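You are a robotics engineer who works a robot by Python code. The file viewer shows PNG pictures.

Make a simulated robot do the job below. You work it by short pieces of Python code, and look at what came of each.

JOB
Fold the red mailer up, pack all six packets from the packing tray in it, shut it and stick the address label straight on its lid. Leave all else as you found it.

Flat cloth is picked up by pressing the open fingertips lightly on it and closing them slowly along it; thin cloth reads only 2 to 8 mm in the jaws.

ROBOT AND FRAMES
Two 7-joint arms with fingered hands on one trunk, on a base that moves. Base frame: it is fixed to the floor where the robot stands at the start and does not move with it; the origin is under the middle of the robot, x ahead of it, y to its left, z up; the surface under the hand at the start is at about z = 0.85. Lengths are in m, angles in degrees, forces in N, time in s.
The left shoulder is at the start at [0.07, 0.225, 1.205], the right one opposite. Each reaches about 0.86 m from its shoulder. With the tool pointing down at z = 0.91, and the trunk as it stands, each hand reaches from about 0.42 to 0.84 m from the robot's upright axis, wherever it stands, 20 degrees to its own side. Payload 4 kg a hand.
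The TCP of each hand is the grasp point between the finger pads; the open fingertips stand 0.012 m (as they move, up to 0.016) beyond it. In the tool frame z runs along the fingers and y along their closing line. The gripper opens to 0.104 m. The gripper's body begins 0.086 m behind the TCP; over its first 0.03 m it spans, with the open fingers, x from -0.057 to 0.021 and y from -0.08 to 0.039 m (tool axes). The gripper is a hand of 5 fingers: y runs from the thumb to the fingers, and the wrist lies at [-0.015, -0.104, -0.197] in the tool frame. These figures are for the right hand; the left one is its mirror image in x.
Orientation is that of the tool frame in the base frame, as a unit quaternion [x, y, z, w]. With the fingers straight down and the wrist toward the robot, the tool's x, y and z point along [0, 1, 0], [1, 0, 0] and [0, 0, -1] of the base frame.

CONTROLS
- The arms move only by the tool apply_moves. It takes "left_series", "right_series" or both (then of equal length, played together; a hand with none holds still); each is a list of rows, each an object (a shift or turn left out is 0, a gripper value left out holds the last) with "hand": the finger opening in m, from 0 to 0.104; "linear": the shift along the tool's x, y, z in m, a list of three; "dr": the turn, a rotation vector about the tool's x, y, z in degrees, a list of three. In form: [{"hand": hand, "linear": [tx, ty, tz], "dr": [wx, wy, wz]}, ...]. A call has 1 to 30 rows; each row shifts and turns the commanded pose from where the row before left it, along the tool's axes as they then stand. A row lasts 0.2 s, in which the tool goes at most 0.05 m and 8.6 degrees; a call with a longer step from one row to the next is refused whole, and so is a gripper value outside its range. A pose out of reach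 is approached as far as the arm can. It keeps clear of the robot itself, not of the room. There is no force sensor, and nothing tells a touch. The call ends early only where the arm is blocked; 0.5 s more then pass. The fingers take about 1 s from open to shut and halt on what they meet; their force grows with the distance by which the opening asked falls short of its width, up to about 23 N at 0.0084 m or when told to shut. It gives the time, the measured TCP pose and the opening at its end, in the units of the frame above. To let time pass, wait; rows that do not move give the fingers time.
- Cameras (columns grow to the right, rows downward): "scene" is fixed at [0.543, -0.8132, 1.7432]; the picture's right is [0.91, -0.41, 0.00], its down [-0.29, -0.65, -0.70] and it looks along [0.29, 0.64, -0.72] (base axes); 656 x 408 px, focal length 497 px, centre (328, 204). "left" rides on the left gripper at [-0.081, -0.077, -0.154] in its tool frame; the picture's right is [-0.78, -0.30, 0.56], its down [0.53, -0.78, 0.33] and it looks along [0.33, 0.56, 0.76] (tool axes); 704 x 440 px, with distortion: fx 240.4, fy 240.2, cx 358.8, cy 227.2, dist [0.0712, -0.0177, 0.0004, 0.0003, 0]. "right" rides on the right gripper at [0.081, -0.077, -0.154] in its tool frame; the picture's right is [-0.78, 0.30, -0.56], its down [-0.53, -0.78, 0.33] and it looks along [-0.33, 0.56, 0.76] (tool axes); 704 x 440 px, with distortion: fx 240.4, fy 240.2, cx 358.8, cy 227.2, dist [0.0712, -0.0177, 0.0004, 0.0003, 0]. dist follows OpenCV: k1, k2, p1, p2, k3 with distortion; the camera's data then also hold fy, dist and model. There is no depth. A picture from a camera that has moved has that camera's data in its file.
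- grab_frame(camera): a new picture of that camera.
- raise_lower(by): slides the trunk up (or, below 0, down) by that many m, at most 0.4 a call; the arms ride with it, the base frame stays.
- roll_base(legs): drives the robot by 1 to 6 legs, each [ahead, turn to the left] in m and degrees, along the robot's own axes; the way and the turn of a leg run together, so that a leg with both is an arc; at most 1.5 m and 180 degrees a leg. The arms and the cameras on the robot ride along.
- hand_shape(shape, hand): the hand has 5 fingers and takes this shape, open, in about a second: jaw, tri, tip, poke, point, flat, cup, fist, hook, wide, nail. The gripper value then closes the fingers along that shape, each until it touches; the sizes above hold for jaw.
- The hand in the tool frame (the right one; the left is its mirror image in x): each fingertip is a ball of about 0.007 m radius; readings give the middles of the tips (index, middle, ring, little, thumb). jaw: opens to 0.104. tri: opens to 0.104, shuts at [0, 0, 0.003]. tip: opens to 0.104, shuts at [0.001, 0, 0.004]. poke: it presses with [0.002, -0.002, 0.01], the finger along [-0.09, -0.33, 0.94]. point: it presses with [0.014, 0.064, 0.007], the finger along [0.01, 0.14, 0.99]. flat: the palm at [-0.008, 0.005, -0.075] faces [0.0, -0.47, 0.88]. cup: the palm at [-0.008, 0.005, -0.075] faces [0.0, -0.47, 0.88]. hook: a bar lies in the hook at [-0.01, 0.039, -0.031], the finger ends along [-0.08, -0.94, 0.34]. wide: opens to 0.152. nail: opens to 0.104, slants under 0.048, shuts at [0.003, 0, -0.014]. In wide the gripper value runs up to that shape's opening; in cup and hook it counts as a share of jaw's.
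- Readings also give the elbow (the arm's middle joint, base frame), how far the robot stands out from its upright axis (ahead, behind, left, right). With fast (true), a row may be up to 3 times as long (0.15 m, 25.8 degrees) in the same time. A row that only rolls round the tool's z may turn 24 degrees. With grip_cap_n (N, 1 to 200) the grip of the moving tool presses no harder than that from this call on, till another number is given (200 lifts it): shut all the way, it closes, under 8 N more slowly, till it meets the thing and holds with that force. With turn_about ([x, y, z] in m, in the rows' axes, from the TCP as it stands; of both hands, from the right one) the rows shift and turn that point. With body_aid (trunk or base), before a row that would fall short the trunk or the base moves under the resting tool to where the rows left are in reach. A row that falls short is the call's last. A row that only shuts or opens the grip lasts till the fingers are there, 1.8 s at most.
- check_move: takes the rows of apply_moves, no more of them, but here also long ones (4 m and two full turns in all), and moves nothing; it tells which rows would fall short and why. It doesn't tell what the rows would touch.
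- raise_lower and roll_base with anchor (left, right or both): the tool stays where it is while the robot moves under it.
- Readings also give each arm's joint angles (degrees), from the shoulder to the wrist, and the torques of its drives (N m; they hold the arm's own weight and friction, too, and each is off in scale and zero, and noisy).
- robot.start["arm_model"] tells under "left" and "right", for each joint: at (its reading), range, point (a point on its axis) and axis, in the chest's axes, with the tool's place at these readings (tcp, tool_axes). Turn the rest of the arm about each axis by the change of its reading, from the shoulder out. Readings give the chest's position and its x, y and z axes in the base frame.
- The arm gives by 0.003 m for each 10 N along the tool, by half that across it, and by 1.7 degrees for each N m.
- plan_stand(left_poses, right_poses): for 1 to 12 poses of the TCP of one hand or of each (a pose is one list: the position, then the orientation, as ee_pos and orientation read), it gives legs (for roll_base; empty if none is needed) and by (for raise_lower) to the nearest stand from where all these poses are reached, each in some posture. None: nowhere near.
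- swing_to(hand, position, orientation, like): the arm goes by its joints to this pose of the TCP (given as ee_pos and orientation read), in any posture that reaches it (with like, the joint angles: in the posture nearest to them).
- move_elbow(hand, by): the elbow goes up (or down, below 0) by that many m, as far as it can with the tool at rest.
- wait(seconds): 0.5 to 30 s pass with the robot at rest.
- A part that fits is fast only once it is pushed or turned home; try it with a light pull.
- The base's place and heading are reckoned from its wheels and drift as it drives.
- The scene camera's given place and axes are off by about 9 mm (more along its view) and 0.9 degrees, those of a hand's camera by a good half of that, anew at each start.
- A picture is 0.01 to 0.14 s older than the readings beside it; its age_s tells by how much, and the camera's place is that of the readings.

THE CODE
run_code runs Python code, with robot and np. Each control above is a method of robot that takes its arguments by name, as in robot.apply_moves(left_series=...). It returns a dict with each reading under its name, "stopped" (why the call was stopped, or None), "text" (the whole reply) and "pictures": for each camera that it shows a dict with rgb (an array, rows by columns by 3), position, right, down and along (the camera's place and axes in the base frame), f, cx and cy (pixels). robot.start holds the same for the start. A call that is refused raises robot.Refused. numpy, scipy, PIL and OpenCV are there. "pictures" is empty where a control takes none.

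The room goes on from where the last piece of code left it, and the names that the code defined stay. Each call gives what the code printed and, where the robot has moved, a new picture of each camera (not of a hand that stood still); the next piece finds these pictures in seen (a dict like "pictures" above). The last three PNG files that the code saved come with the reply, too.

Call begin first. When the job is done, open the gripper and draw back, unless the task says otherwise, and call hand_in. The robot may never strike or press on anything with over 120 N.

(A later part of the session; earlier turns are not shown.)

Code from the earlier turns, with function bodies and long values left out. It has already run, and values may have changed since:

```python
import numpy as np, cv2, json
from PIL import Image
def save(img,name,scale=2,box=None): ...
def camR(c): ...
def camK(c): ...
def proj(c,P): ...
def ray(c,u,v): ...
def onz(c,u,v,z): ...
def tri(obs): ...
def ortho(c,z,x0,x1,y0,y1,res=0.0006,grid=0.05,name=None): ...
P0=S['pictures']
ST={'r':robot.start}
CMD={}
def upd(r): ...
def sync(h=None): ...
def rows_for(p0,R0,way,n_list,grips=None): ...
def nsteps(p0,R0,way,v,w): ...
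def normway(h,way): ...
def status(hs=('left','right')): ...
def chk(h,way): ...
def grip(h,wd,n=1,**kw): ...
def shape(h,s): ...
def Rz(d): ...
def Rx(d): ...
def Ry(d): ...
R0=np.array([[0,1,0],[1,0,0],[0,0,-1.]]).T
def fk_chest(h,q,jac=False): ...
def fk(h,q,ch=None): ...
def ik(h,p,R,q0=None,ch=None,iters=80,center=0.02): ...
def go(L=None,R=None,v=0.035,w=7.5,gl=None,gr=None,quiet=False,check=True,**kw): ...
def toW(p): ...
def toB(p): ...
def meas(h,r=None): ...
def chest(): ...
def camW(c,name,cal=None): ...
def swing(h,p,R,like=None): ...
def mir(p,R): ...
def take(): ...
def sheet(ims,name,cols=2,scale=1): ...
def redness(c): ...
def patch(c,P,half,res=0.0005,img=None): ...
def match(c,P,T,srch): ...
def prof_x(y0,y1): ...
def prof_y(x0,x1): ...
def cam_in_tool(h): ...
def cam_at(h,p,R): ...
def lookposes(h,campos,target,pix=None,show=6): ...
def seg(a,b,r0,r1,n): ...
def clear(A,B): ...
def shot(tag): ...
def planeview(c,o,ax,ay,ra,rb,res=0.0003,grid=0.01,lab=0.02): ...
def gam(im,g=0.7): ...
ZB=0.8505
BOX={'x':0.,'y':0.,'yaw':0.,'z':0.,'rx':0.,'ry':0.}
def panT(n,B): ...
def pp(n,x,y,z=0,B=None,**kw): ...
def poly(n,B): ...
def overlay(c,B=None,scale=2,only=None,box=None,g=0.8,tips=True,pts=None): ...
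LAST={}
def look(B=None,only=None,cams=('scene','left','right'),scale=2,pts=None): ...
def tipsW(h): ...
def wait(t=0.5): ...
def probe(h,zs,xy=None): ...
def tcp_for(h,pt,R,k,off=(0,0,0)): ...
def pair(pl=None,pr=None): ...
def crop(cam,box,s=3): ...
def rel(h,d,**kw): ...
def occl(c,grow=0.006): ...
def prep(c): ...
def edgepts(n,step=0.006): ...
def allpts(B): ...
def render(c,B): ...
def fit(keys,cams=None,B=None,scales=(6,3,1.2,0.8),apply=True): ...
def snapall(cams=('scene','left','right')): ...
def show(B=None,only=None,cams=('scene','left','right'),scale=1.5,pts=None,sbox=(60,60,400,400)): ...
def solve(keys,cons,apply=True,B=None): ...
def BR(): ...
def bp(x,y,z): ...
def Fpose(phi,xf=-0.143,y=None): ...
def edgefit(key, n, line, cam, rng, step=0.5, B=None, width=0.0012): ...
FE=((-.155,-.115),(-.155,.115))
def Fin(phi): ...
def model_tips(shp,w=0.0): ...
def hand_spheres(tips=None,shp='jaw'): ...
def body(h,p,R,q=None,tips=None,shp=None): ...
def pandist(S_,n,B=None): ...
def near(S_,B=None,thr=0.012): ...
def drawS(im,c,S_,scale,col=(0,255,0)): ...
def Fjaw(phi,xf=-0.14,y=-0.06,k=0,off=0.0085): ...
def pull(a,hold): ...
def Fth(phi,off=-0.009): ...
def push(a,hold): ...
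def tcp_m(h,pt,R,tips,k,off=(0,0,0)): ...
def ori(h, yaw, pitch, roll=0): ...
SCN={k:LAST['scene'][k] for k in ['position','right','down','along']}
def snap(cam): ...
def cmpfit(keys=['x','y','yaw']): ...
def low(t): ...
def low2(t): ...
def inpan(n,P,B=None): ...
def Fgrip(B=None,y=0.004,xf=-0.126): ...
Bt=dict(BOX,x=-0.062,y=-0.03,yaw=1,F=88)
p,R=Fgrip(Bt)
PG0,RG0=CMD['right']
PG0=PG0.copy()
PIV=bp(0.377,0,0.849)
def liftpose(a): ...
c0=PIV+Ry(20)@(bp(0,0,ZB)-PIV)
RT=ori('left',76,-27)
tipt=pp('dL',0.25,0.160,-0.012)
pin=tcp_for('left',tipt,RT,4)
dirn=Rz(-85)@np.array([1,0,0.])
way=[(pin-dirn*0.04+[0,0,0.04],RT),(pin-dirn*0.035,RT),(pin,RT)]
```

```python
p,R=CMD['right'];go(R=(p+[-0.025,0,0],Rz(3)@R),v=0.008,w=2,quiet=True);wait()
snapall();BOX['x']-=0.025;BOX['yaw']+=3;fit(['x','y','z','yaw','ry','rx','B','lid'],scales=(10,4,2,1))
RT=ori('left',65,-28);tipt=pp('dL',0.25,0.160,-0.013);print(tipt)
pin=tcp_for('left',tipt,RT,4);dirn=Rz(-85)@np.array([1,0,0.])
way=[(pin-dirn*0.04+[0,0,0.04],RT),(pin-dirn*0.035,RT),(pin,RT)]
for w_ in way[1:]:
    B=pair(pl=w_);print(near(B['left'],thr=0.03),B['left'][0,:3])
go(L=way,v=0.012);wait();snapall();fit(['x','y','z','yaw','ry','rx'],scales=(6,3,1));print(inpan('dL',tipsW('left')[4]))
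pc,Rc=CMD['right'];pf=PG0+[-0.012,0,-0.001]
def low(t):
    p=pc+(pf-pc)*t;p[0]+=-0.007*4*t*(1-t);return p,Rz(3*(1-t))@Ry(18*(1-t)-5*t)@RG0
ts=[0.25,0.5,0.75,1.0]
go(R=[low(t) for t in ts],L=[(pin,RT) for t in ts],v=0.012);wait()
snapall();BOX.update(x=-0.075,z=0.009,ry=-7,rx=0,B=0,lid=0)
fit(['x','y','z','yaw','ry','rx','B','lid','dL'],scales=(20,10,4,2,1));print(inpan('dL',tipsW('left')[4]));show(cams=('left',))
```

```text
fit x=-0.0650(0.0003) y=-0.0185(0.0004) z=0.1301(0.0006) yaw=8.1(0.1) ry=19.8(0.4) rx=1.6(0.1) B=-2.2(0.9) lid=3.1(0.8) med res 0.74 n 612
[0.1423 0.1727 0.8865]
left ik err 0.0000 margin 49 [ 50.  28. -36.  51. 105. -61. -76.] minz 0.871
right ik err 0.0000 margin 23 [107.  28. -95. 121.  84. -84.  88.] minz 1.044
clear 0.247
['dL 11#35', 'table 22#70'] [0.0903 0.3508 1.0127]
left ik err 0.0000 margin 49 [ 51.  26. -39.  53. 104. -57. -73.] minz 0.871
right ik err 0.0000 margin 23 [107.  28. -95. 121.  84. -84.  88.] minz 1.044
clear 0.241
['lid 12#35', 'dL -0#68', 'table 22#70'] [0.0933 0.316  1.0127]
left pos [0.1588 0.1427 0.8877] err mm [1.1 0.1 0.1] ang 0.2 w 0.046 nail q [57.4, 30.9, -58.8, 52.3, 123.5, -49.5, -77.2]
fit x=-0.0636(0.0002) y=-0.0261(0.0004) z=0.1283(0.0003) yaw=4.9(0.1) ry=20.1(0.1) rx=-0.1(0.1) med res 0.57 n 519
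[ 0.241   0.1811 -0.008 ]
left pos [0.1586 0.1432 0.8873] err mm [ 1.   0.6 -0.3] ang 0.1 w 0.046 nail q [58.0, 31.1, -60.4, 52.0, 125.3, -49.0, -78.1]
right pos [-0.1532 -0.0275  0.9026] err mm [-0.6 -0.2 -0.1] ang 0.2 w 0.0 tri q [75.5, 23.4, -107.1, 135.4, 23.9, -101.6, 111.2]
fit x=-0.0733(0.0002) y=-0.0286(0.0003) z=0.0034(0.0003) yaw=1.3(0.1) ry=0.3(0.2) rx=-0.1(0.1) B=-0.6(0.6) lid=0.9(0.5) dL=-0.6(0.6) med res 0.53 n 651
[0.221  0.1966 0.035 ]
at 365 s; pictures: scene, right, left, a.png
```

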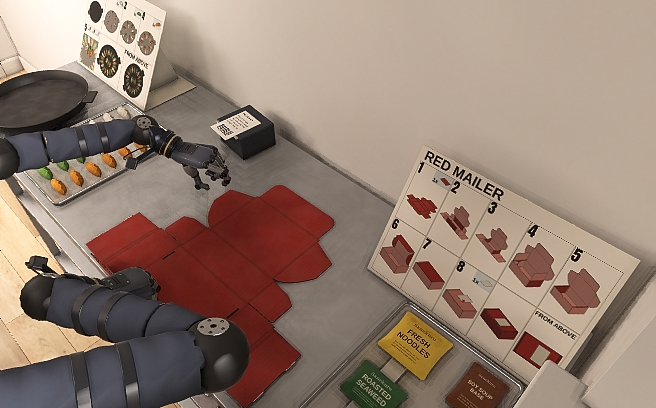

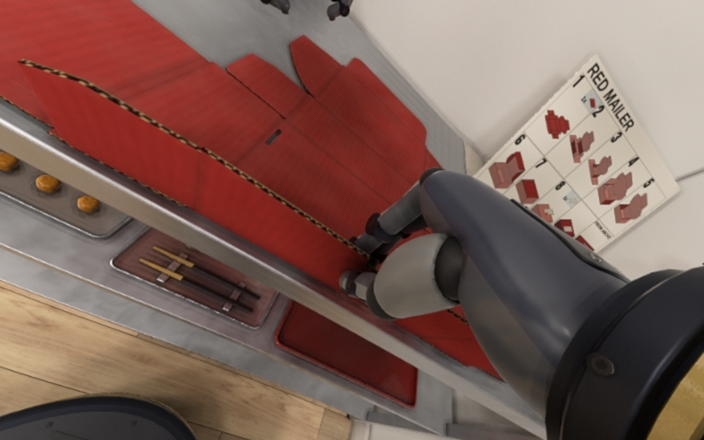

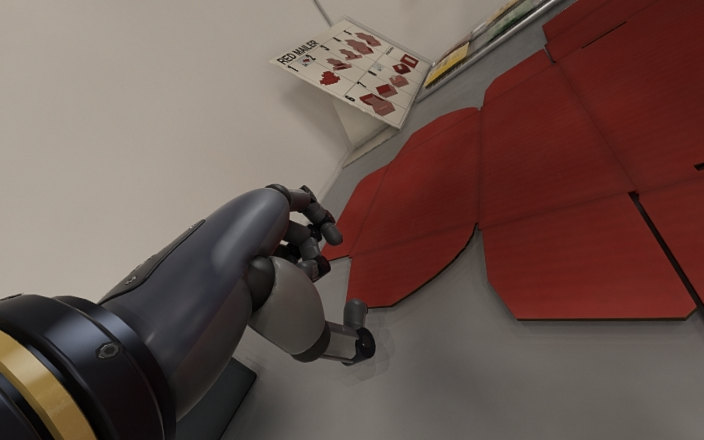

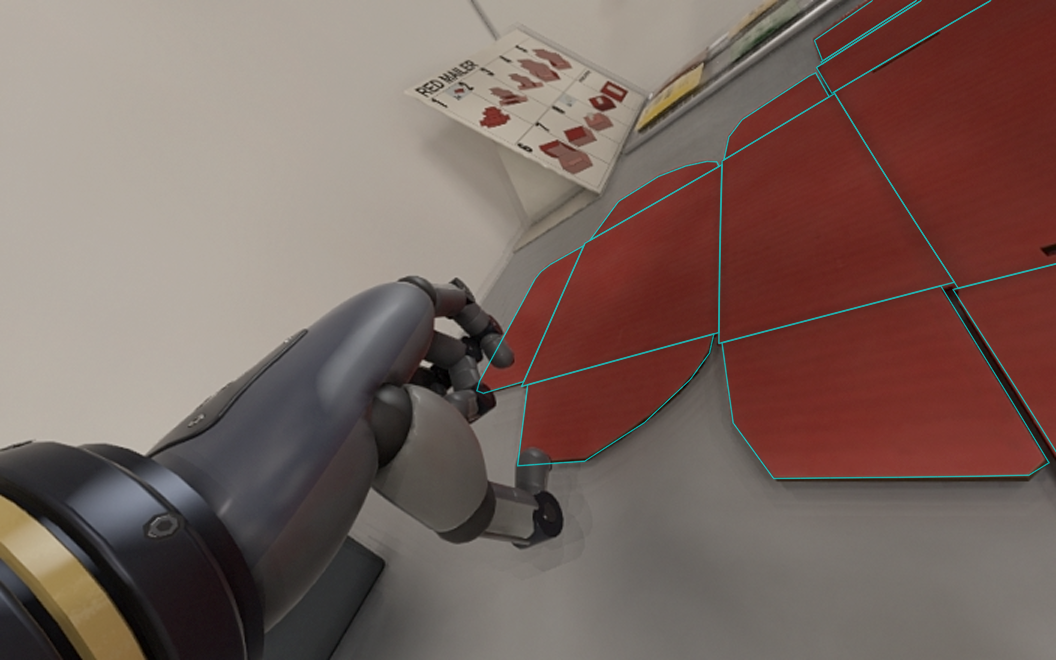

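```python
RT=ori('left',68,-45)
go(L=(tcp_for('left',[0.15,0.2,0.93],RT,4),RT),quiet=True)
PG0,RG0=CMD['right'];PG0=PG0.copy();RG0=Ry(5)@RG0;BOX.update(z=0,ry=0,rx=0,B=0,lid=0,dL=0);PIV=bp(0.377,0,0.849)
def liftpose(a): return PIV+Ry(a)@(PG0-PIV)+[-0.0006*a,0,0],Ry(a*0.9)@RG0
go(R=[liftpose(a_) for a_ in [5,10,15,20,23]],v=0.012);wait(1)
snapall()
c0=PIV+Ry(23)@(bp(0,0,ZB)-PIV);BOX.update(x=c0[0]-0.014,z=c0[2]-ZB,ry=24,B=1,lid=2)
fit(['x','y','z','yaw','ry','rx','B','lid'],scales=(20,10,4,2,1))
tipt=pp('dL',0.25,0.154,-0.021);print(tipt)
pin=tcp_for('left',tipt,RT,4);dirn=Rz(-85)@np.array([1,0,0.])
way=[(pin-dirn*0.05+[0,0,0.02],RT),(pin-dirn*0.04,RT),(pin,RT)]
for w_ in way[1:]:
    B=pair(pl=w_);print(near(B['left'],thr=0.03),B['left'][0,:3])
go(L=way[:2],v=0.012);wait();snapall();fit(['x','y','z','yaw','ry','rx'],scales=(6,3,1));print(inpan('dL',tipsW('left')[4]));show(cams=('left',))
```

```text
right pos [-0.109  -0.0272  1.0776] err mm [0.1 0.1 1. ] ang 0.3 w 0.0 tri q [92.4, 26.2, -76.2, 116.1, 79.7, -100.9, 85.2]
fit x=-0.0568(0.0002) y=-0.0297(0.0004) z=0.1453(0.0004) yaw=-0.4(0.1) ry=23.4(0.2) rx=-0.2(0.1) B=0.1(0.5) lid=0.8(0.4) med res 0.72 n 650
[0.1662 0.1226 0.8784]
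left ik err 0.0000 margin 24 [ 53.  14. -15.  26. 106. -72. -99.] minz 0.857
right ik err 0.0000 margin 28 [109.  27. -94. 116.  89. -85.  87.] minz 1.065
clear 0.233
['dL 14#43', 'IL 6#74', 'table 8#70'] [0.1101 0.3361 0.9551]
left ik err 0.0000 margin 26 [ 53.  11. -17.  28. 106. -68. -98.] minz 0.857
right ik err 0.0000 margin 28 [109.  27. -94. 116.  89. -85.  87.] minz 1.065
clear 0.227
['lid 17#35', 'dL 2#66', 'IL -16#75', 'table 8#70'] [0.1135 0.2963 0.9551]
left pos [0.1754 0.1328 0.8878] err mm [-0.5 -0.4 -1.5] ang 0.2 w 0.046 nail q [56.5, 20.0, -44.9, 28.2, 135.5, -65.2, -101.5]
fit x=-0.0562(0.0002) y=-0.0275(0.0005) z=0.1400(0.0004) yaw=-0.8(0.1) ry=22.9(0.1) rx=-0.4(0.1) med res 0.73 n 640
[ 0.2424  0.1931 -0.0202]
at 373 s; pictures: scene, right, left, a.png
```

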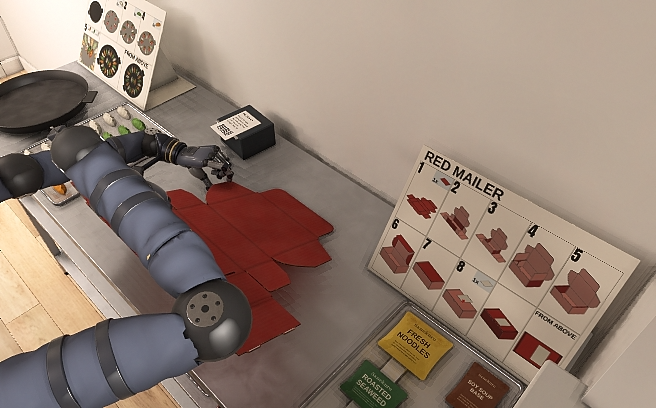

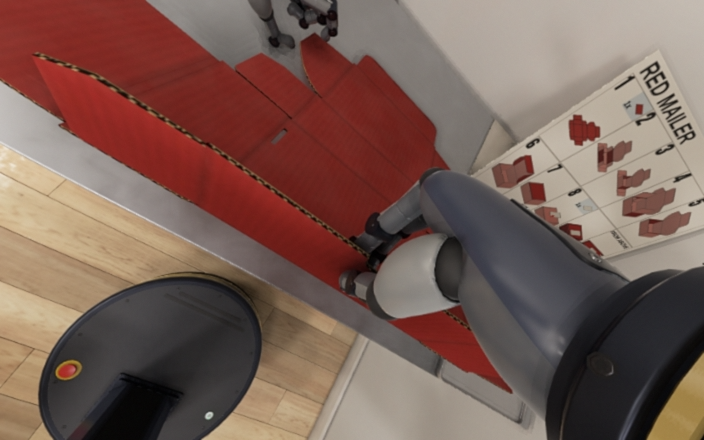

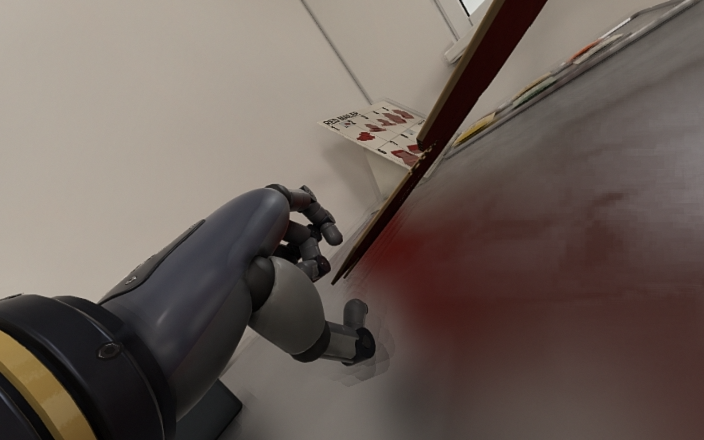

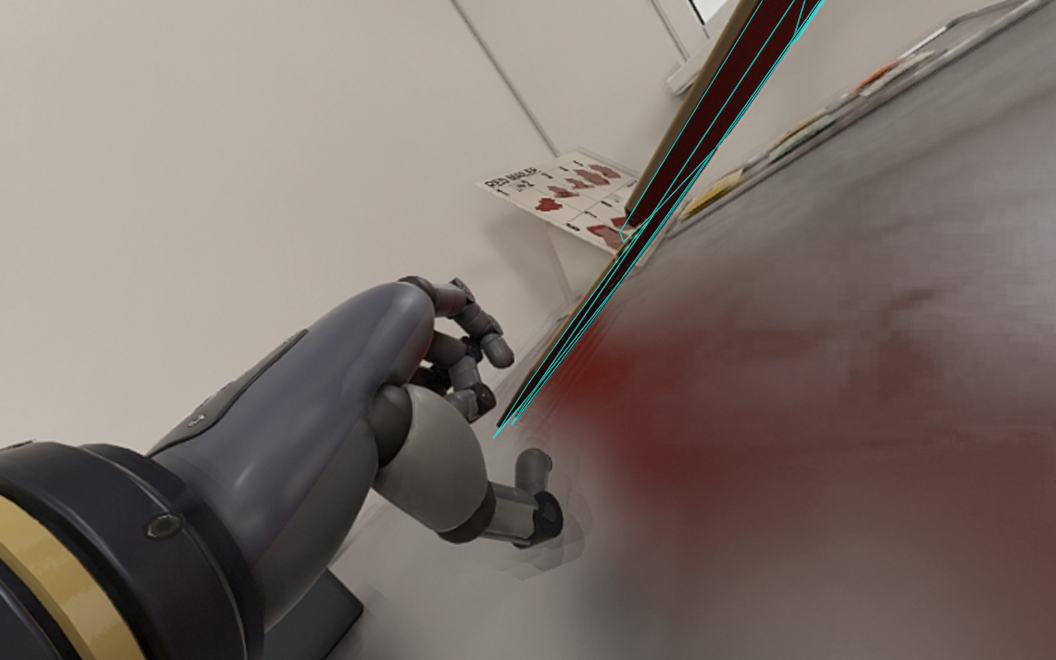

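```python
def bodyq(h,p,R,q0=None):
    q,e,ea,mg=ik(h,p,R,q0=q0,iters=25,center=0);return body(h,p,R,q),e,mg
for yaw in [68,74]:
    RT2=ori('left',yaw,-45);tipt=pp('dL',0.25,0.157,-0.020);pin=tcp_for('left',tipt,RT2,4)
    S_,e,mg=bodyq('left',pin,RT2);print(yaw,e,mg,near(S_,thr=0.03),S_[26],S_[73:81,:3])
    for t in [0.25,0.5,0.75]:
        b=dict(BOX,ry=23*(1-t)-7*t,z=0.14*(1-t)+0.01*t,x=-0.056-0.02*t);print('  ',near(S_[[26]+list(range(73,81))],b,thr=0.03))
print(ST['r']['left_elbow'],toW(ST['r']['left_elbow']))
```

```text
68 1.9675159943996247e-16 24.50996590257597 ['lid 19#35', 'dL 4#67', 'IL -2#75', 'table 5#70'] [0.0361 0.2287 0.9428 0.023 ] [[-0.1807  0.3093  1.0426]
 [-0.1383  0.308   1.0296]
 [-0.0959  0.3067  1.0166]
 [-0.0535  0.3055  1.0036]
 [-0.0111  0.3042  0.9907]
 [ 0.0313  0.303   0.9777]
 [ 0.0737  0.3017  0.9647]
 [ 0.1162  0.3005  0.9517]]
   ['IL 2#0']
   ['IL 17#0']
   []
74 0.0103842469227421 16.707748042714982 ['lid 17#35', 'dL 4#67', 'IL -7#74', 'table 5#70'] [0.0476 0.2421 0.9428 0.023 ] [[-0.1694  0.2945  1.0573]
 [-0.1274  0.2957  1.0428]
 [-0.0855  0.2968  1.0283]
 [-0.0436  0.298   1.0137]
 [-0.0017  0.2991  0.9992]
 [ 0.0402  0.3003  0.9847]
 [ 0.0821  0.3014  0.9701]
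 [ 0.124   0.3026  0.9556]]
   ['IL 14#0']
   ['IL 26#0']
   []
[0.2771, 0.1554, 1.0388] [-0.1878  0.3348  1.0388]
at 373 s; pictures: none, as the robot has not moved
```

```python
r=upd(robot.raise_lower(by=-0.06,anchor='both'));print(r['stopped']);wait();status();sync()
snapall();fit(['x','y','z','yaw','ry','rx'],scales=(6,3,1))
RT=ori('left',73,-45);tipt=pp('dL',0.25,0.156,-0.019);pin=tcp_for('left',tipt,RT,4);print(tipt)
go(L=(pin,RT),v=0.008,w=2);wait();snapall();fit(['x','y','z','yaw','ry','rx'],scales=(6,3,1));print(inpan('dL',tipsW('left')[4]))
print(near(body('left',*meas('left'),ST['r']['left_joint angles']),thr=0.03))
```

```text
None
left pos [0.1769 0.134  0.888 ] err mm [ 1.   0.8 -1.3] ang 0.4 w 0.046 nail q [57.2, 26.4, -47.7, 43.0, 135.5, -59.4, -91.0]
right pos [-0.1088 -0.0277  1.0777] err mm [ 0.4 -0.3  1.1] ang 0.3 w 0.0 tri q [98.7, 24.5, -71.6, 111.4, 87.1, -105.7, 83.1]
fit x=-0.0564(0.0002) y=-0.0285(0.0006) z=0.1423(0.0005) yaw=-0.8(0.1) ry=23.1(0.1) rx=-0.1(0.1) med res 0.70 n 615
[0.1691 0.1243 0.8784]
left pos [0.1788 0.0937 0.8907] err mm [-0.7 -0.3  1.3] ang 0.4 w 0.046 nail q [60.8, 19.3, -47.7, 33.8, 134.2, -64.8, -94.4]
fit x=-0.0565(0.0002) y=-0.0272(0.0007) z=0.1420(0.0004) yaw=-1.1(0.1) ry=23.0(0.1) rx=-0.6(0.1) med res 0.72 n 650
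[ 0.2483  0.1559 -0.0168]
['lid 20#35', 'dL 2#67', 'IL 11#77', 'table 9#70']
at 377 s; pictures: scene, left
```

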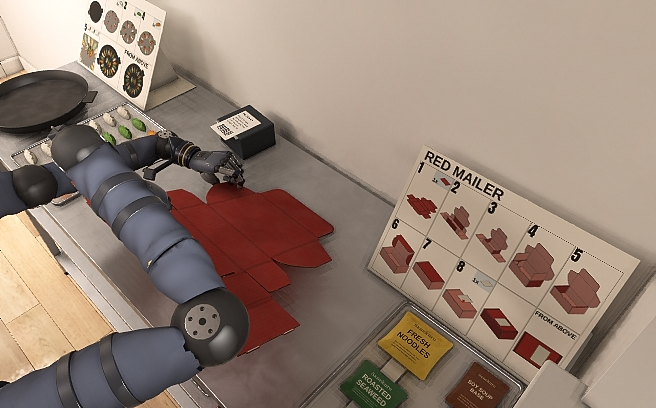

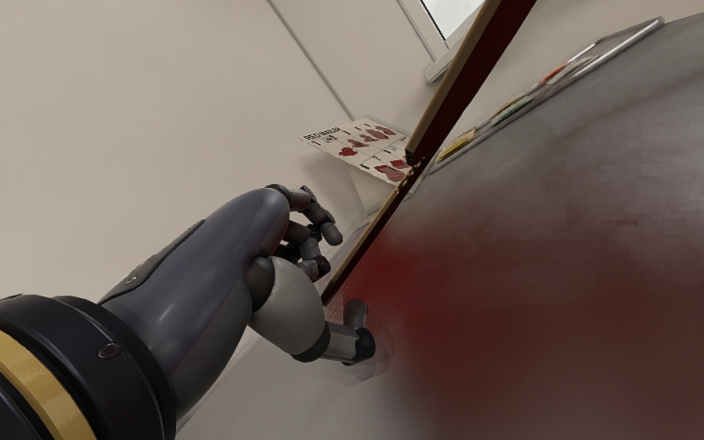

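```python
pc,Rc=CMD['right'];pc=pc.copy();Fh=pp('base',-0.0768,0);piv=pp('dL',0.25,0.0);print(Fh,piv)
a_end=-6.5
def low(t):
    a=(23.0-a_end)*t;pv=piv+np.array([0.002,0,-0.009])*min(1,2*t);return pv+Ry(-a)@(pc-piv),Ry(-a*0.87)@Rc
print(low(1),PG0)
go(R=[low(t) for t in [0.2,0.4,0.6,0.8]],v=0.012);wait()
snapall();BOX.update(x=-0.075,z=0.04,ry=-1,rx=0,B=0,lid=0)
fit(['x','y','z','yaw','ry','rx','B','lid','dL'],scales=(20,10,4,2,1));print(inpan('dL',tipsW('left')[4]),pp('base',-0.0768,0))
```

```text
[-0.1272 -0.0259  1.0225] [ 0.1742 -0.0315  0.8963]
(array([-0.1594, -0.0277,  0.9058]), array([[-0.0182,  0.9926,  0.12  ],
       [ 0.9998,  0.0187, -0.0037],
       [-0.0059,  0.1199, -0.9928]])) [-0.1526 -0.0274  0.9027]
right pos [-0.155  -0.026   0.9383] err mm [ 0.7  1.7 -1.9] ang 0.1 w 0.0 tri q [95.1, 23.5, -97.2, 138.6, 53.6, -98.6, 112.3]
fit x=-0.0801(0.0003) y=-0.0278(0.0004) z=0.0343(0.0004) yaw=-1.5(0.1) ry=3.9(0.3) rx=4.2(0.1) B=0.3(0.6) lid=2.7(0.5) dL=-0.2(0.5) med res 0.61 n 637
[ 0.2443  0.1574 -0.0045] [-0.1567 -0.0257  0.8901]
at 381 s; pictures: scene, right
```

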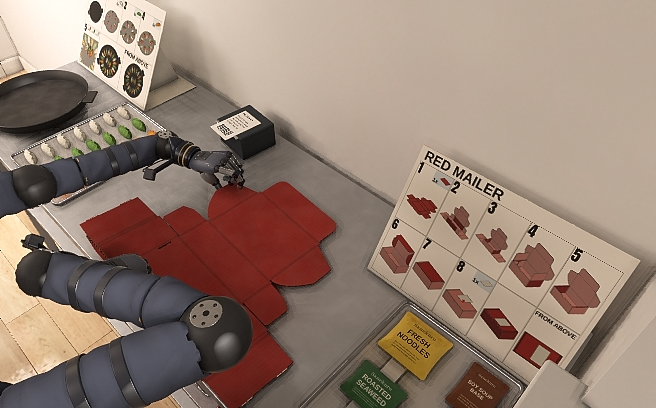

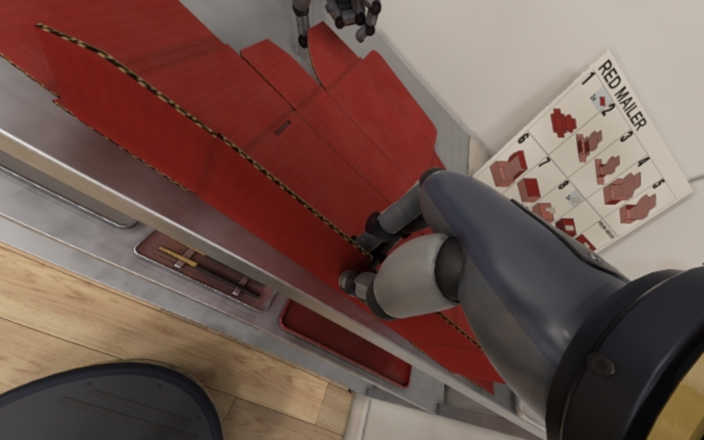

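```python
p,R=low(1);p=np.array([-0.153,-0.027,0.9025])
go(R=(p,Ry(2)@R),L=(CMD['left'][0]+[0.004,-0.003,0.002],None),v=0.008);wait()
snapall();BOX.update(z=0.009,ry=-6,rx=0.5,x=-0.076)
fit(['x','y','z','yaw','ry','rx','B','lid','dL'],scales=(10,4,2,1));print(inpan('dL',tipsW('left')[4]),pp('base',-0.0768,0))
grip('right',0.012);grip('right',0.04);rel('right',[0,0,0.05],quiet=True);wait()
snapall();fit(['x','y','z','yaw','ry','rx','B','lid','dL'],scales=(10,4,2,1));print(inpan('dL',tipsW('left')[4]),pp('base',-0.0768,0))
```

```text
left pos [0.1832 0.0913 0.8912] err mm [-0.4  0.3 -0.2] ang 0.4 w 0.0451 nail q [62.1, 18.7, -49.0, 32.3, 135.3, -64.9, -94.7]
right pos [-0.1535 -0.0245  0.9018] err mm [-0.5  2.5 -0.7] ang 0.3 w 0.0 tri q [90.7, 22.0, -103.9, 138.8, 42.4, -99.3, 115.6]
fit x=-0.0744(0.0003) y=-0.0300(0.0003) z=0.0085(0.0004) yaw=-1.8(0.1) ry=-5.0(0.3) rx=0.8(0.1) B=-1.0(0.7) lid=3.9(0.5) dL=2.8(0.5) med res 0.60 n 634
[ 0.2432  0.1598 -0.0083] [-0.1509 -0.0276  0.8523]
fit x=-0.0758(0.0003) y=-0.0303(0.0004) z=0.0105(0.0005) yaw=-1.8(0.1) ry=-4.6(0.3) rx=1.0(0.1) B=-1.5(0.7) lid=5.0(0.6) dL=2.6(0.6) med res 0.74 n 648
[ 0.2447  0.1597 -0.0088] [-0.1523 -0.0279  0.8548]
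at 387 s; pictures: scene, right, left
```

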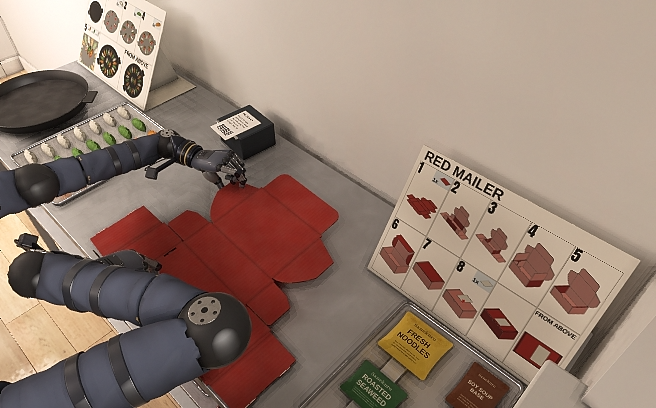

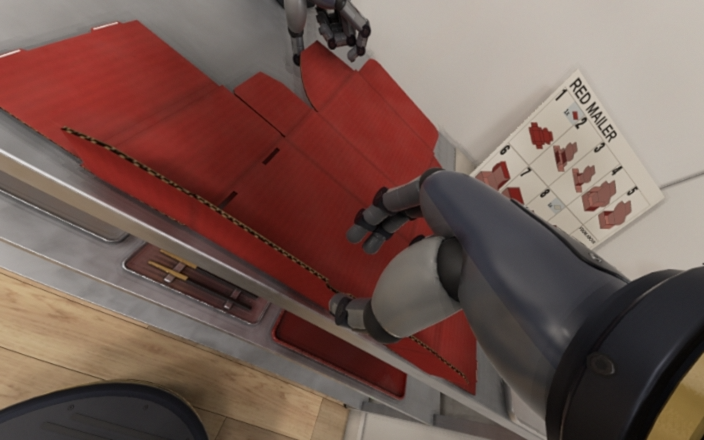

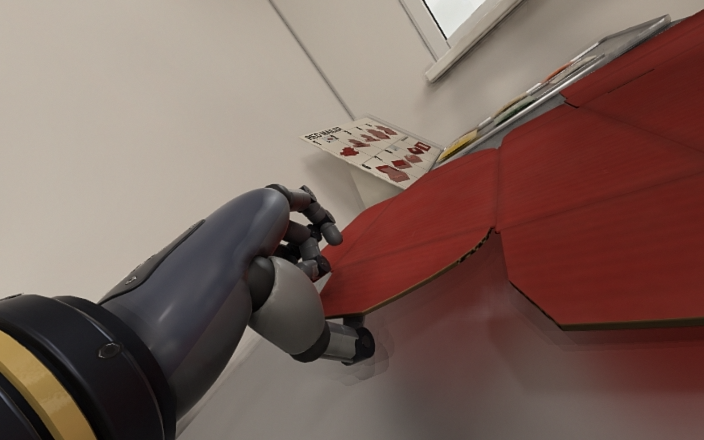

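```python
RH=BR()@R0
go(R=[(CMD['right'][0]+[0,0,0.012],None),(bp(-0.012,0.055,0.965),RH),(bp(-0.012,0.055,0.885),RH)],v=0.015,quiet=True)
go(R=(bp(-0.012,0.055,0.859),RH),v=0.005);wait()
snapall();BOX.update(z=0,ry=0,rx=0,B=10,lid=2)
fit(['x','y','yaw','B','lid','dL'],scales=(10,4,2,1));print(inpan('dL',tipsW('left')[4]),tipsW('right')[[0,1,4],2])
def Bpose(phi,lid=None,dl=None):
    lid=min(5,phi*0.3) if lid is None else lid;dl=min(7,phi*0.3) if dl is None else dl
    b=dict(BOX,B=phi,lid=lid,dL=dl);R=BR()@Ry(-0.9*(phi-10))@ori('left',np.interp(phi,[10,70],[71,86]),-45)
    return tcp_for('left',pp('dL',0.246,0.157,-0.009,B=b),R,4),R,b
Sr=body('right',*meas('right'),ST['r']['right_joint angles']);q=None
for phi in [12,25,40,55,70,85,100,110]:
    p,R,b=Bpose(phi);q,e,ea,mg=ik('left',p,R,q0=q,iters=25,center=0.003);S_=body('left',p,R,q)
    print(phi,'%.3f %.0f'%(e,mg),np.round(q),near(S_,b),'clear %.3f'%clear(S_,Sr),near(Sr,b))
chk('left',[Bpose(a_)[:2] for a_ in [12,25,40,55,70,85,100,110]])
```

```text
right pos [-0.0863  0.0282  0.8647] err mm [-0.2  3.2  5.7] ang 0.3 w 0.0408 tri q [87.3, 15.0, -103.4, 117.2, 45.3, -89.1, 108.3]
fit x=-0.0727(0.0002) y=-0.0281(0.0004) yaw=-2.2(0.1) B=9.1(0.4) lid=3.0(0.5) dL=7.3(0.6) med res 0.97 n 606
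[ 0.2418  0.1593 -0.0079] [0.8612 0.8612 0.8619]
12 0.000 28 [ 62.  17. -45.  30. 131. -67. -96.] ['dL -1#68'] clear 0.112 ['base 2#35', 'F 10#66', 'table 5#35']
25 0.000 36 [ 58.  23. -39.  48. 128. -65. -98.] ['dL 0#72'] clear 0.140 ['base 2#35', 'F 10#66', 'table 5#35']
40 0.000 39 [  52.   27.  -34.   63.  125.  -64. -103.] ['dL 0#72'] clear 0.162 ['base 2#35', 'F 10#66', 'table 5#35']
55 0.000 41 [  47.   30.  -29.   76.  123.  -64. -109.] ['dL 0#72'] clear 0.143 ['base 2#35', 'F 10#66', 'table 5#35']
70 0.000 44 [  40.   33.  -24.   90.  120.  -64. -115.] ['dL 0#72'] clear 0.113 ['base 2#35', 'F 10#66', 'table 5#35']
85 0.000 42 [  30.   34.  -17.  102.  118.  -62. -125.] ['dL 0#72'] clear 0.073 ['base 2#35', 'F 10#66', 'table 5#35']
100 0.000 32 [  19.   33.  -10.  112.  116.  -63. -137.] ['dL 0#72'] clear 0.027 ['base 2#35', 'F 10#66', 'table 5#35']
110 0.000 25 [  11.   29.   -4.  116.  115.  -66. -147.] ['dL 0#72'] clear 0.003 ['base 2#35', 'F 10#66', 'tuck 6#76', 'table 5#35']
every row is in reach
left fingertips at the last pose, as now bent (base frame): [[0.457, -0.039, 1.009], [0.441, 0.006, 1.016], [0.434, 0.013, 1.031], [0.429, 0.017, 1.042], [0.481, 0.016, 1.006]]
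at 392 s; pictures: scene, right
```

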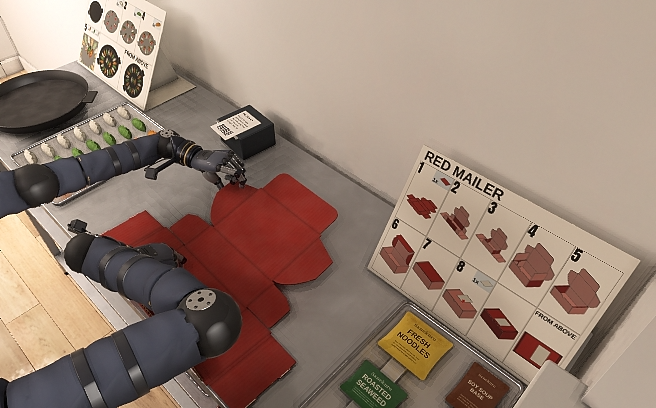

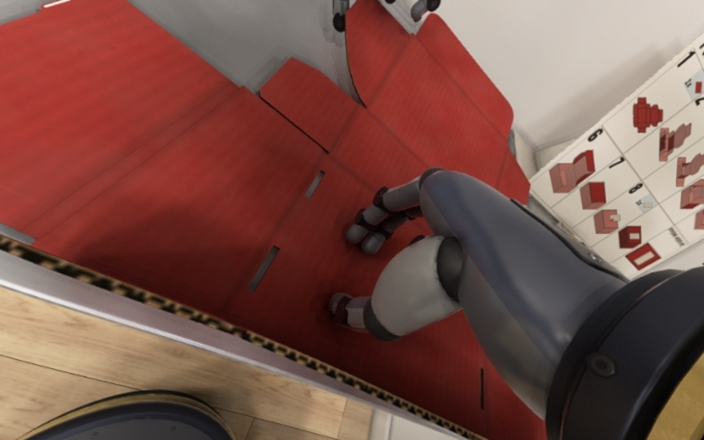

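```python
def Bfit(keys=['x','y','yaw','B','lid','dL']):
    wait();snapall();fit(keys,scales=(10,4,2,1));print('thumb',inpan('dL',tipsW('left')[4]))
go(L=[Bpose(a_)[:2] for a_ in [12,20,30]],v=0.01,quiet=True);BOX.update(B=30,lid=5);Bfit()
if inpan('dL',tipsW('left')[4])[1]<0.168:
    go(L=[Bpose(a_)[:2] for a_ in [40,50]],v=0.01,quiet=True);BOX.update(B=50);Bfit()
if inpan('dL',tipsW('left')[4])[1]<0.168:
    go(L=[Bpose(a_)[:2] for a_ in [60,70]],v=0.01,quiet=True);BOX.update(B=70);Bfit()
show(cams=('scene','left'));status()
```

```text
fit x=-0.0731(0.0002) y=-0.0294(0.0004) yaw=-2.1(0.1) B=26.1(0.4) lid=7.3(0.5) dL=14.5(0.7) med res 0.86 n 581
thumb [ 0.2453  0.1574 -0.0072]
fit x=-0.0735(0.0002) y=-0.0294(0.0003) yaw=-2.0(0.1) B=44.6(0.3) lid=8.3(0.4) dL=18.3(0.4) med res 0.65 n 554
thumb [ 0.2478  0.1563 -0.0067]
fit x=-0.0732(0.0002) y=-0.0289(0.0004) yaw=-2.0(0.1) B=65.0(0.4) lid=8.1(0.6) dL=18.7(0.6) med res 0.78 n 528
thumb [ 0.247   0.1573 -0.0077]
left pos [0.0515 0.0911 1.0201] err mm [-2.3 -0.6  0.1] ang 0.4 w 0.0461 nail q [45.3, 40.5, -36.1, 90.4, 131.7, -56.5, -121.5]
right pos [-0.0867  0.028   0.864 ] err mm [-0.6  3.   5. ] ang 0.3 w 0.04 tri q [87.4, 15.1, -103.3, 117.2, 45.5, -89.1, 108.1]
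at 400 s; pictures: scene, left, a.png, b.png
```

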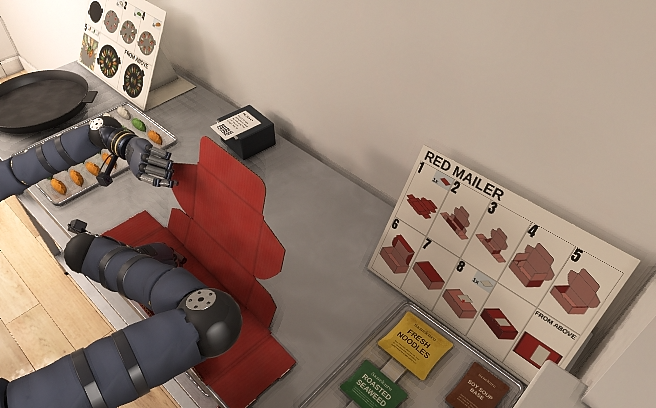

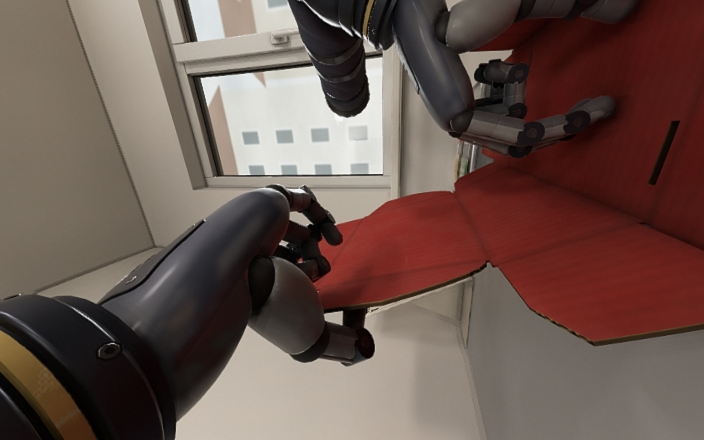

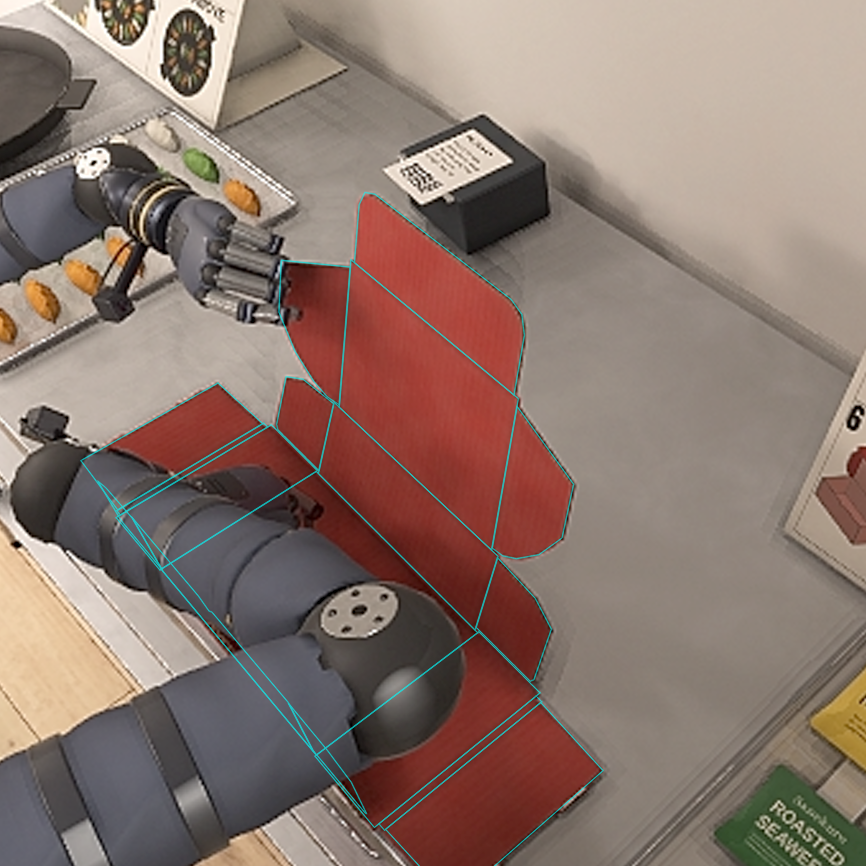

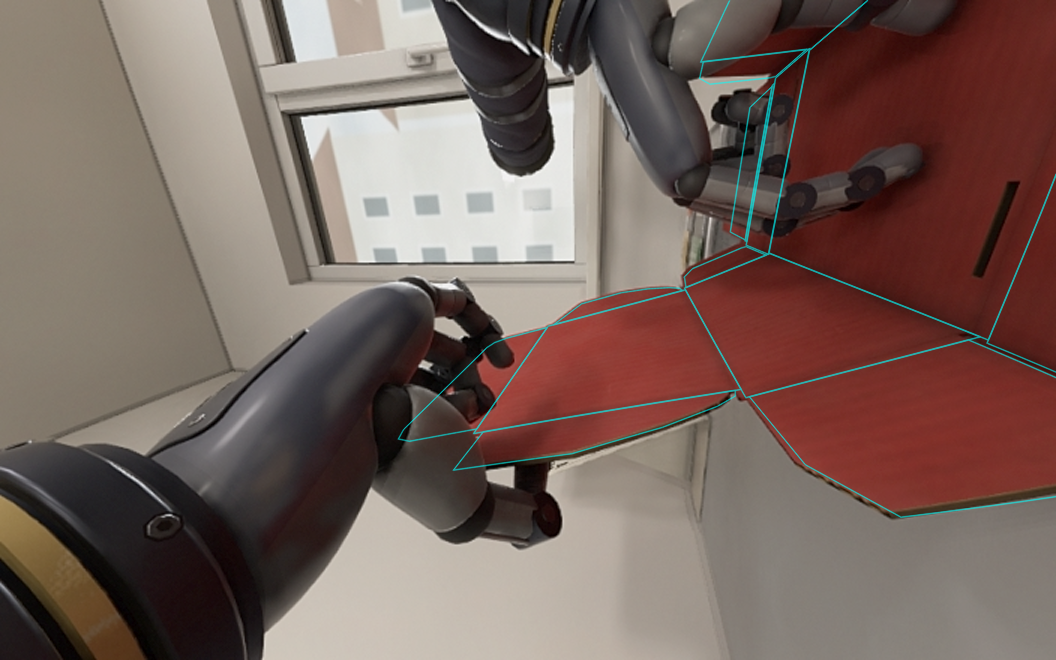

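```python
def Bpose(phi,lid=8,dl=18):
    b=dict(BOX,B=phi,lid=lid,dL=dl);R=BR()@Ry(-0.9*(phi-5))@ori('left',np.interp(phi,[10,65],[71,86]),-45)
    return tcp_for('left',pp('dL',0.247,0.157,-0.008,B=b),R,4),R,b
p,R,b=Bpose(104);S_=bodyq('left',p,R)[0]
for yw,yy in [(0,0.055),(12,0.045),(15,0.04)]:
    Sr=bodyq('right',bp(-0.016,yy,0.862),BR()@Rz(yw)@R0)[0];print(yw,yy,clear(S_,Sr),near(Sr,b))
go(L=[Bpose(55,4,10)[:2],Bpose(47,0,5)[:2]],v=0.01,quiet=True);BOX.update(B=50,lid=0,dL=5);Bfit()
rel('right',[0,0,0.015],quiet=True);RH=BR()@Rz(12)@R0
go(R=(bp(-0.016,0.045,0.874),RH),quiet=True);go(R=(bp(-0.016,0.045,0.857),RH),v=0.005,quiet=True)
go(L=[Bpose(a_)[:2] for a_ in [55,65,75,85]],v=0.01,quiet=True);BOX.update(B=85,lid=8,dL=18);Bfit()
```

```text
0 0.055 0.0024856783527777773 ['base -1#44', 'F 10#66', 'table 2#44']
12 0.045 0.027462878952322613 ['base -1#44', 'F 10#66', 'table 2#44']
15 0.04 0.03235166601227851 ['base -1#44', 'F 11#65', 'table 2#44']
fit x=-0.0729(0.0002) y=-0.0290(0.0003) yaw=-2.0(0.1) B=45.1(0.4) lid=0.9(0.5) dL=11.1(0.5) med res 0.74 n 555
thumb [ 0.2451  0.1558 -0.0079]
fit x=-0.0792(0.0002) y=-0.0315(0.0003) yaw=-0.8(0.1) B=84.4(0.5) lid=5.4(0.6) dL=14.9(0.5) med res 0.82 n 441
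thumb [ 0.2454  0.1571 -0.0076]
at 411 s; pictures: scene, right, left
```

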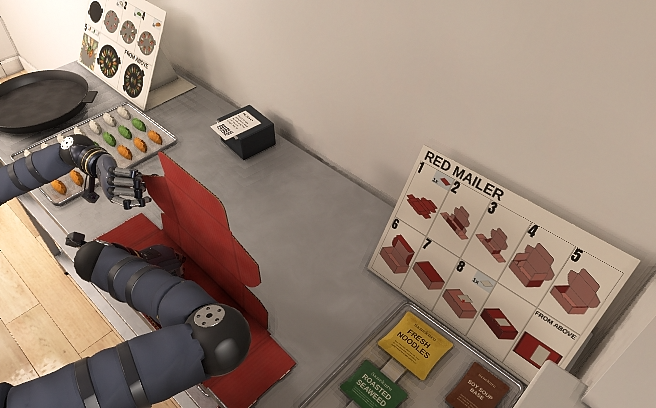

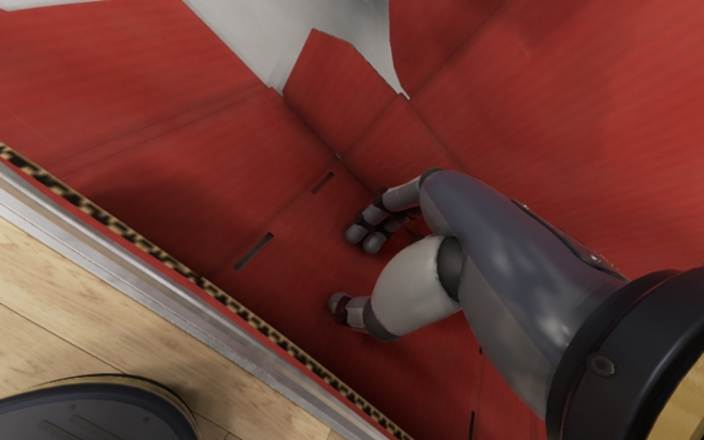

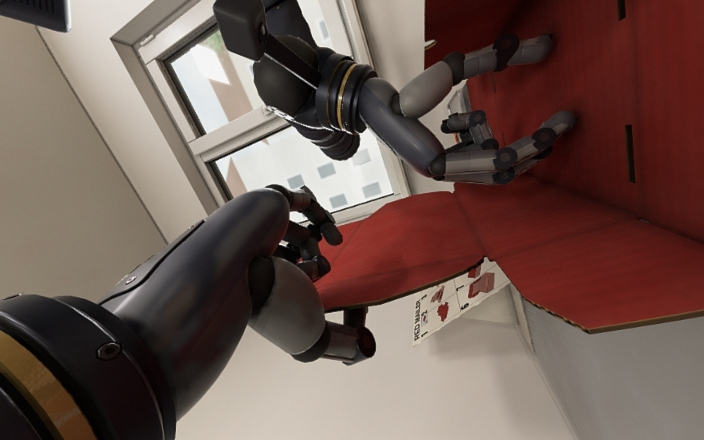

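```python
p,R,b=Bpose(104,6,15);S_=bodyq('left',p,R)[0];Sr=body('right',*meas('right'),ST['r']['right_joint angles']);print(clear(S_,Sr),near(Sr,b))
go(L=[Bpose(a_,6,15)[:2] for a_ in [92,98,104]],v=0.008,quiet=True);BOX.update(B=104);Bfit()
print(near(body('right',*meas('right'),ST['r']['right_joint angles'])))
go(L=[Bpose(95,3,12)[:2],Bpose(84,0,10)[:2]],v=0.01,quiet=True);BOX.update(B=88,lid=0,dL=9);Bfit();show(cams=('scene','left'))
```

```text
0.02408794990052065 ['base 2#35', 'table 5#35']
fit x=-0.0788(0.0003) y=-0.0313(0.0005) yaw=-1.1(0.1) B=103.2(0.2) lid=7.1(0.4) dL=17.6(0.5) med res 0.73 n 512
thumb [ 0.248   0.1566 -0.007 ]
['base 2#44', 'table 4#44']
fit x=-0.0785(0.0003) y=-0.0313(0.0004) yaw=-1.0(0.1) B=83.3(0.5) lid=1.4(0.7) dL=11.5(0.6) med res 0.90 n 447
thumb [ 0.2451  0.1568 -0.0086]
at 416 s; pictures: scene, left, a.png, b.png
```

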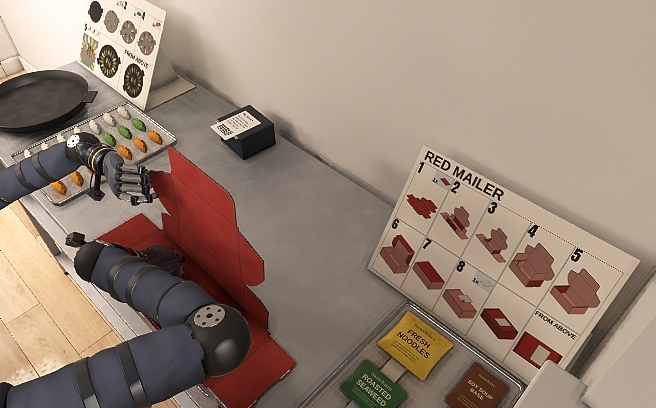

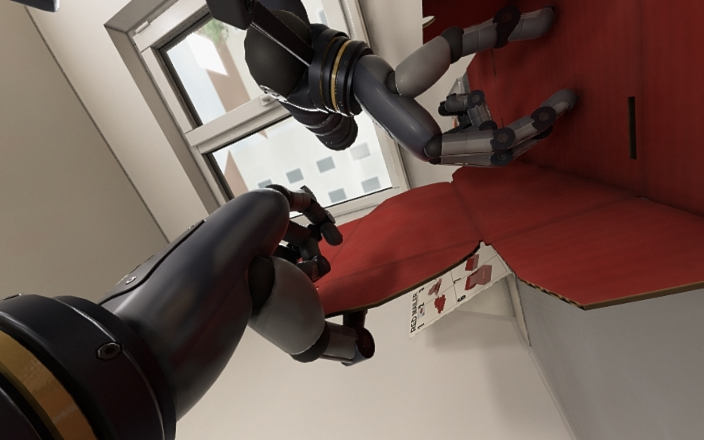

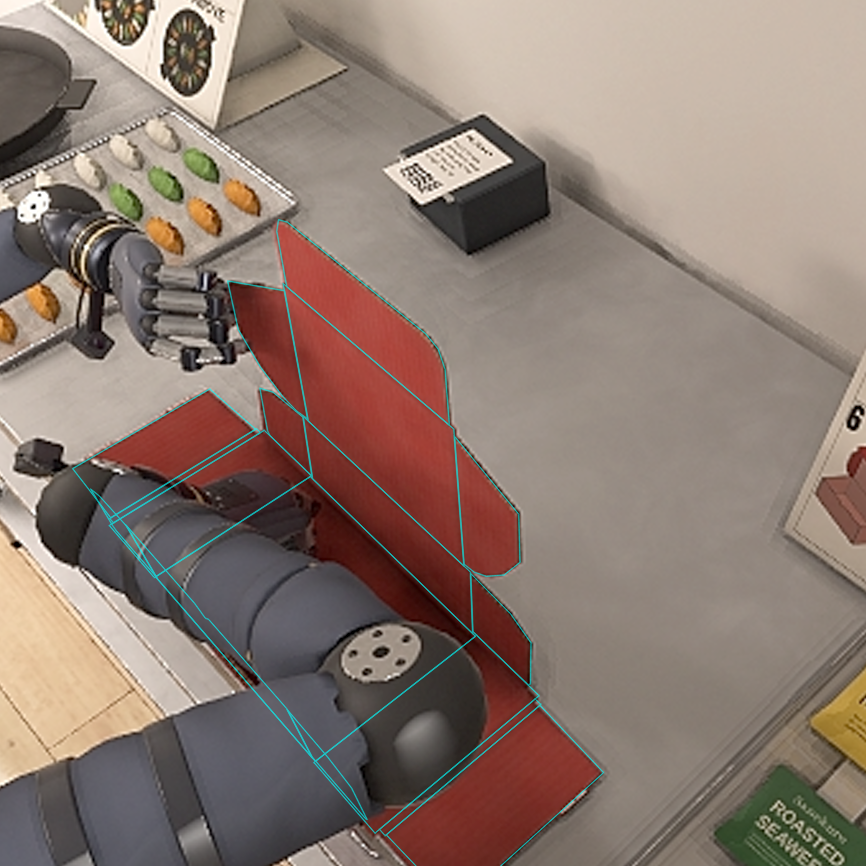

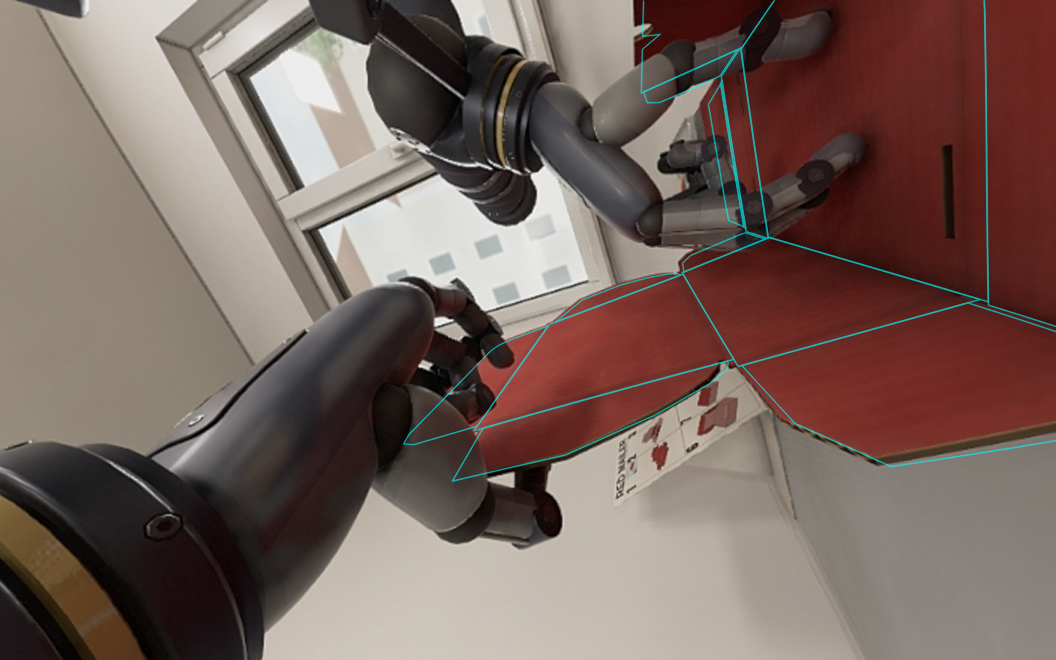

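```python
go(L=[Bpose(a_,7,17)[:2] for a_ in [90,98,106]],v=0.008,quiet=True);wait(6);BOX.update(B=105,lid=7,dL=17);Bfit()
go(L=[Bpose(95,3,12)[:2],Bpose(83,0,10)[:2]],v=0.01,quiet=True);BOX.update(B=88,lid=0,dL=9);Bfit()
```

```text
fit x=-0.0827(0.0002) y=-0.0304(0.0003) yaw=-1.0(0.1) B=105.6(0.2) lid=7.8(0.3) dL=13.9(0.6) med res 0.88 n 532
thumb [ 0.2451  0.156  -0.0085]
fit x=-0.0826(0.0002) y=-0.0315(0.0004) yaw=-0.9(0.1) B=82.8(0.5) lid=2.4(0.6) dL=7.6(0.6) med res 0.84 n 439
thumb [ 0.2459  0.1578 -0.0083]
at 429 s; pictures: scene
```

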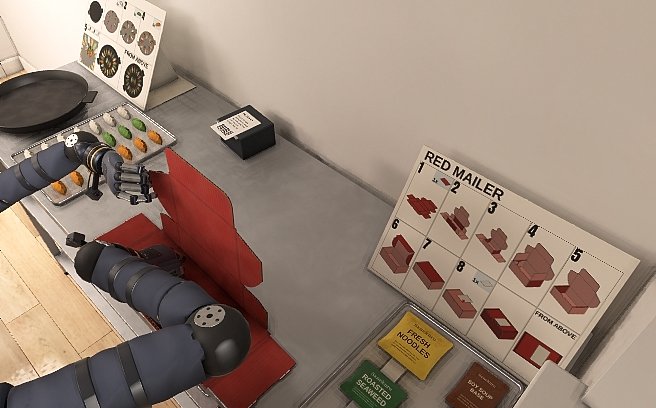

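```python
Image.fromarray(overlay(LAST['left'],scale=3,only=[],box=(220,160,450,380),g=0.6)).save('a.png')
rel('left',[0,0.035,0],v=0.008,quiet=True);Bfit()
```

```text
fit x=-0.0816(0.0002) y=-0.0313(0.0004) yaw=-0.9(0.1) B=81.5(0.5) lid=0.8(0.6) dL=6.9(0.5) med res 0.89 n 493
thumb [ 0.2465  0.1923 -0.0038]
at 431 s; pictures: scene, left, a.png
```

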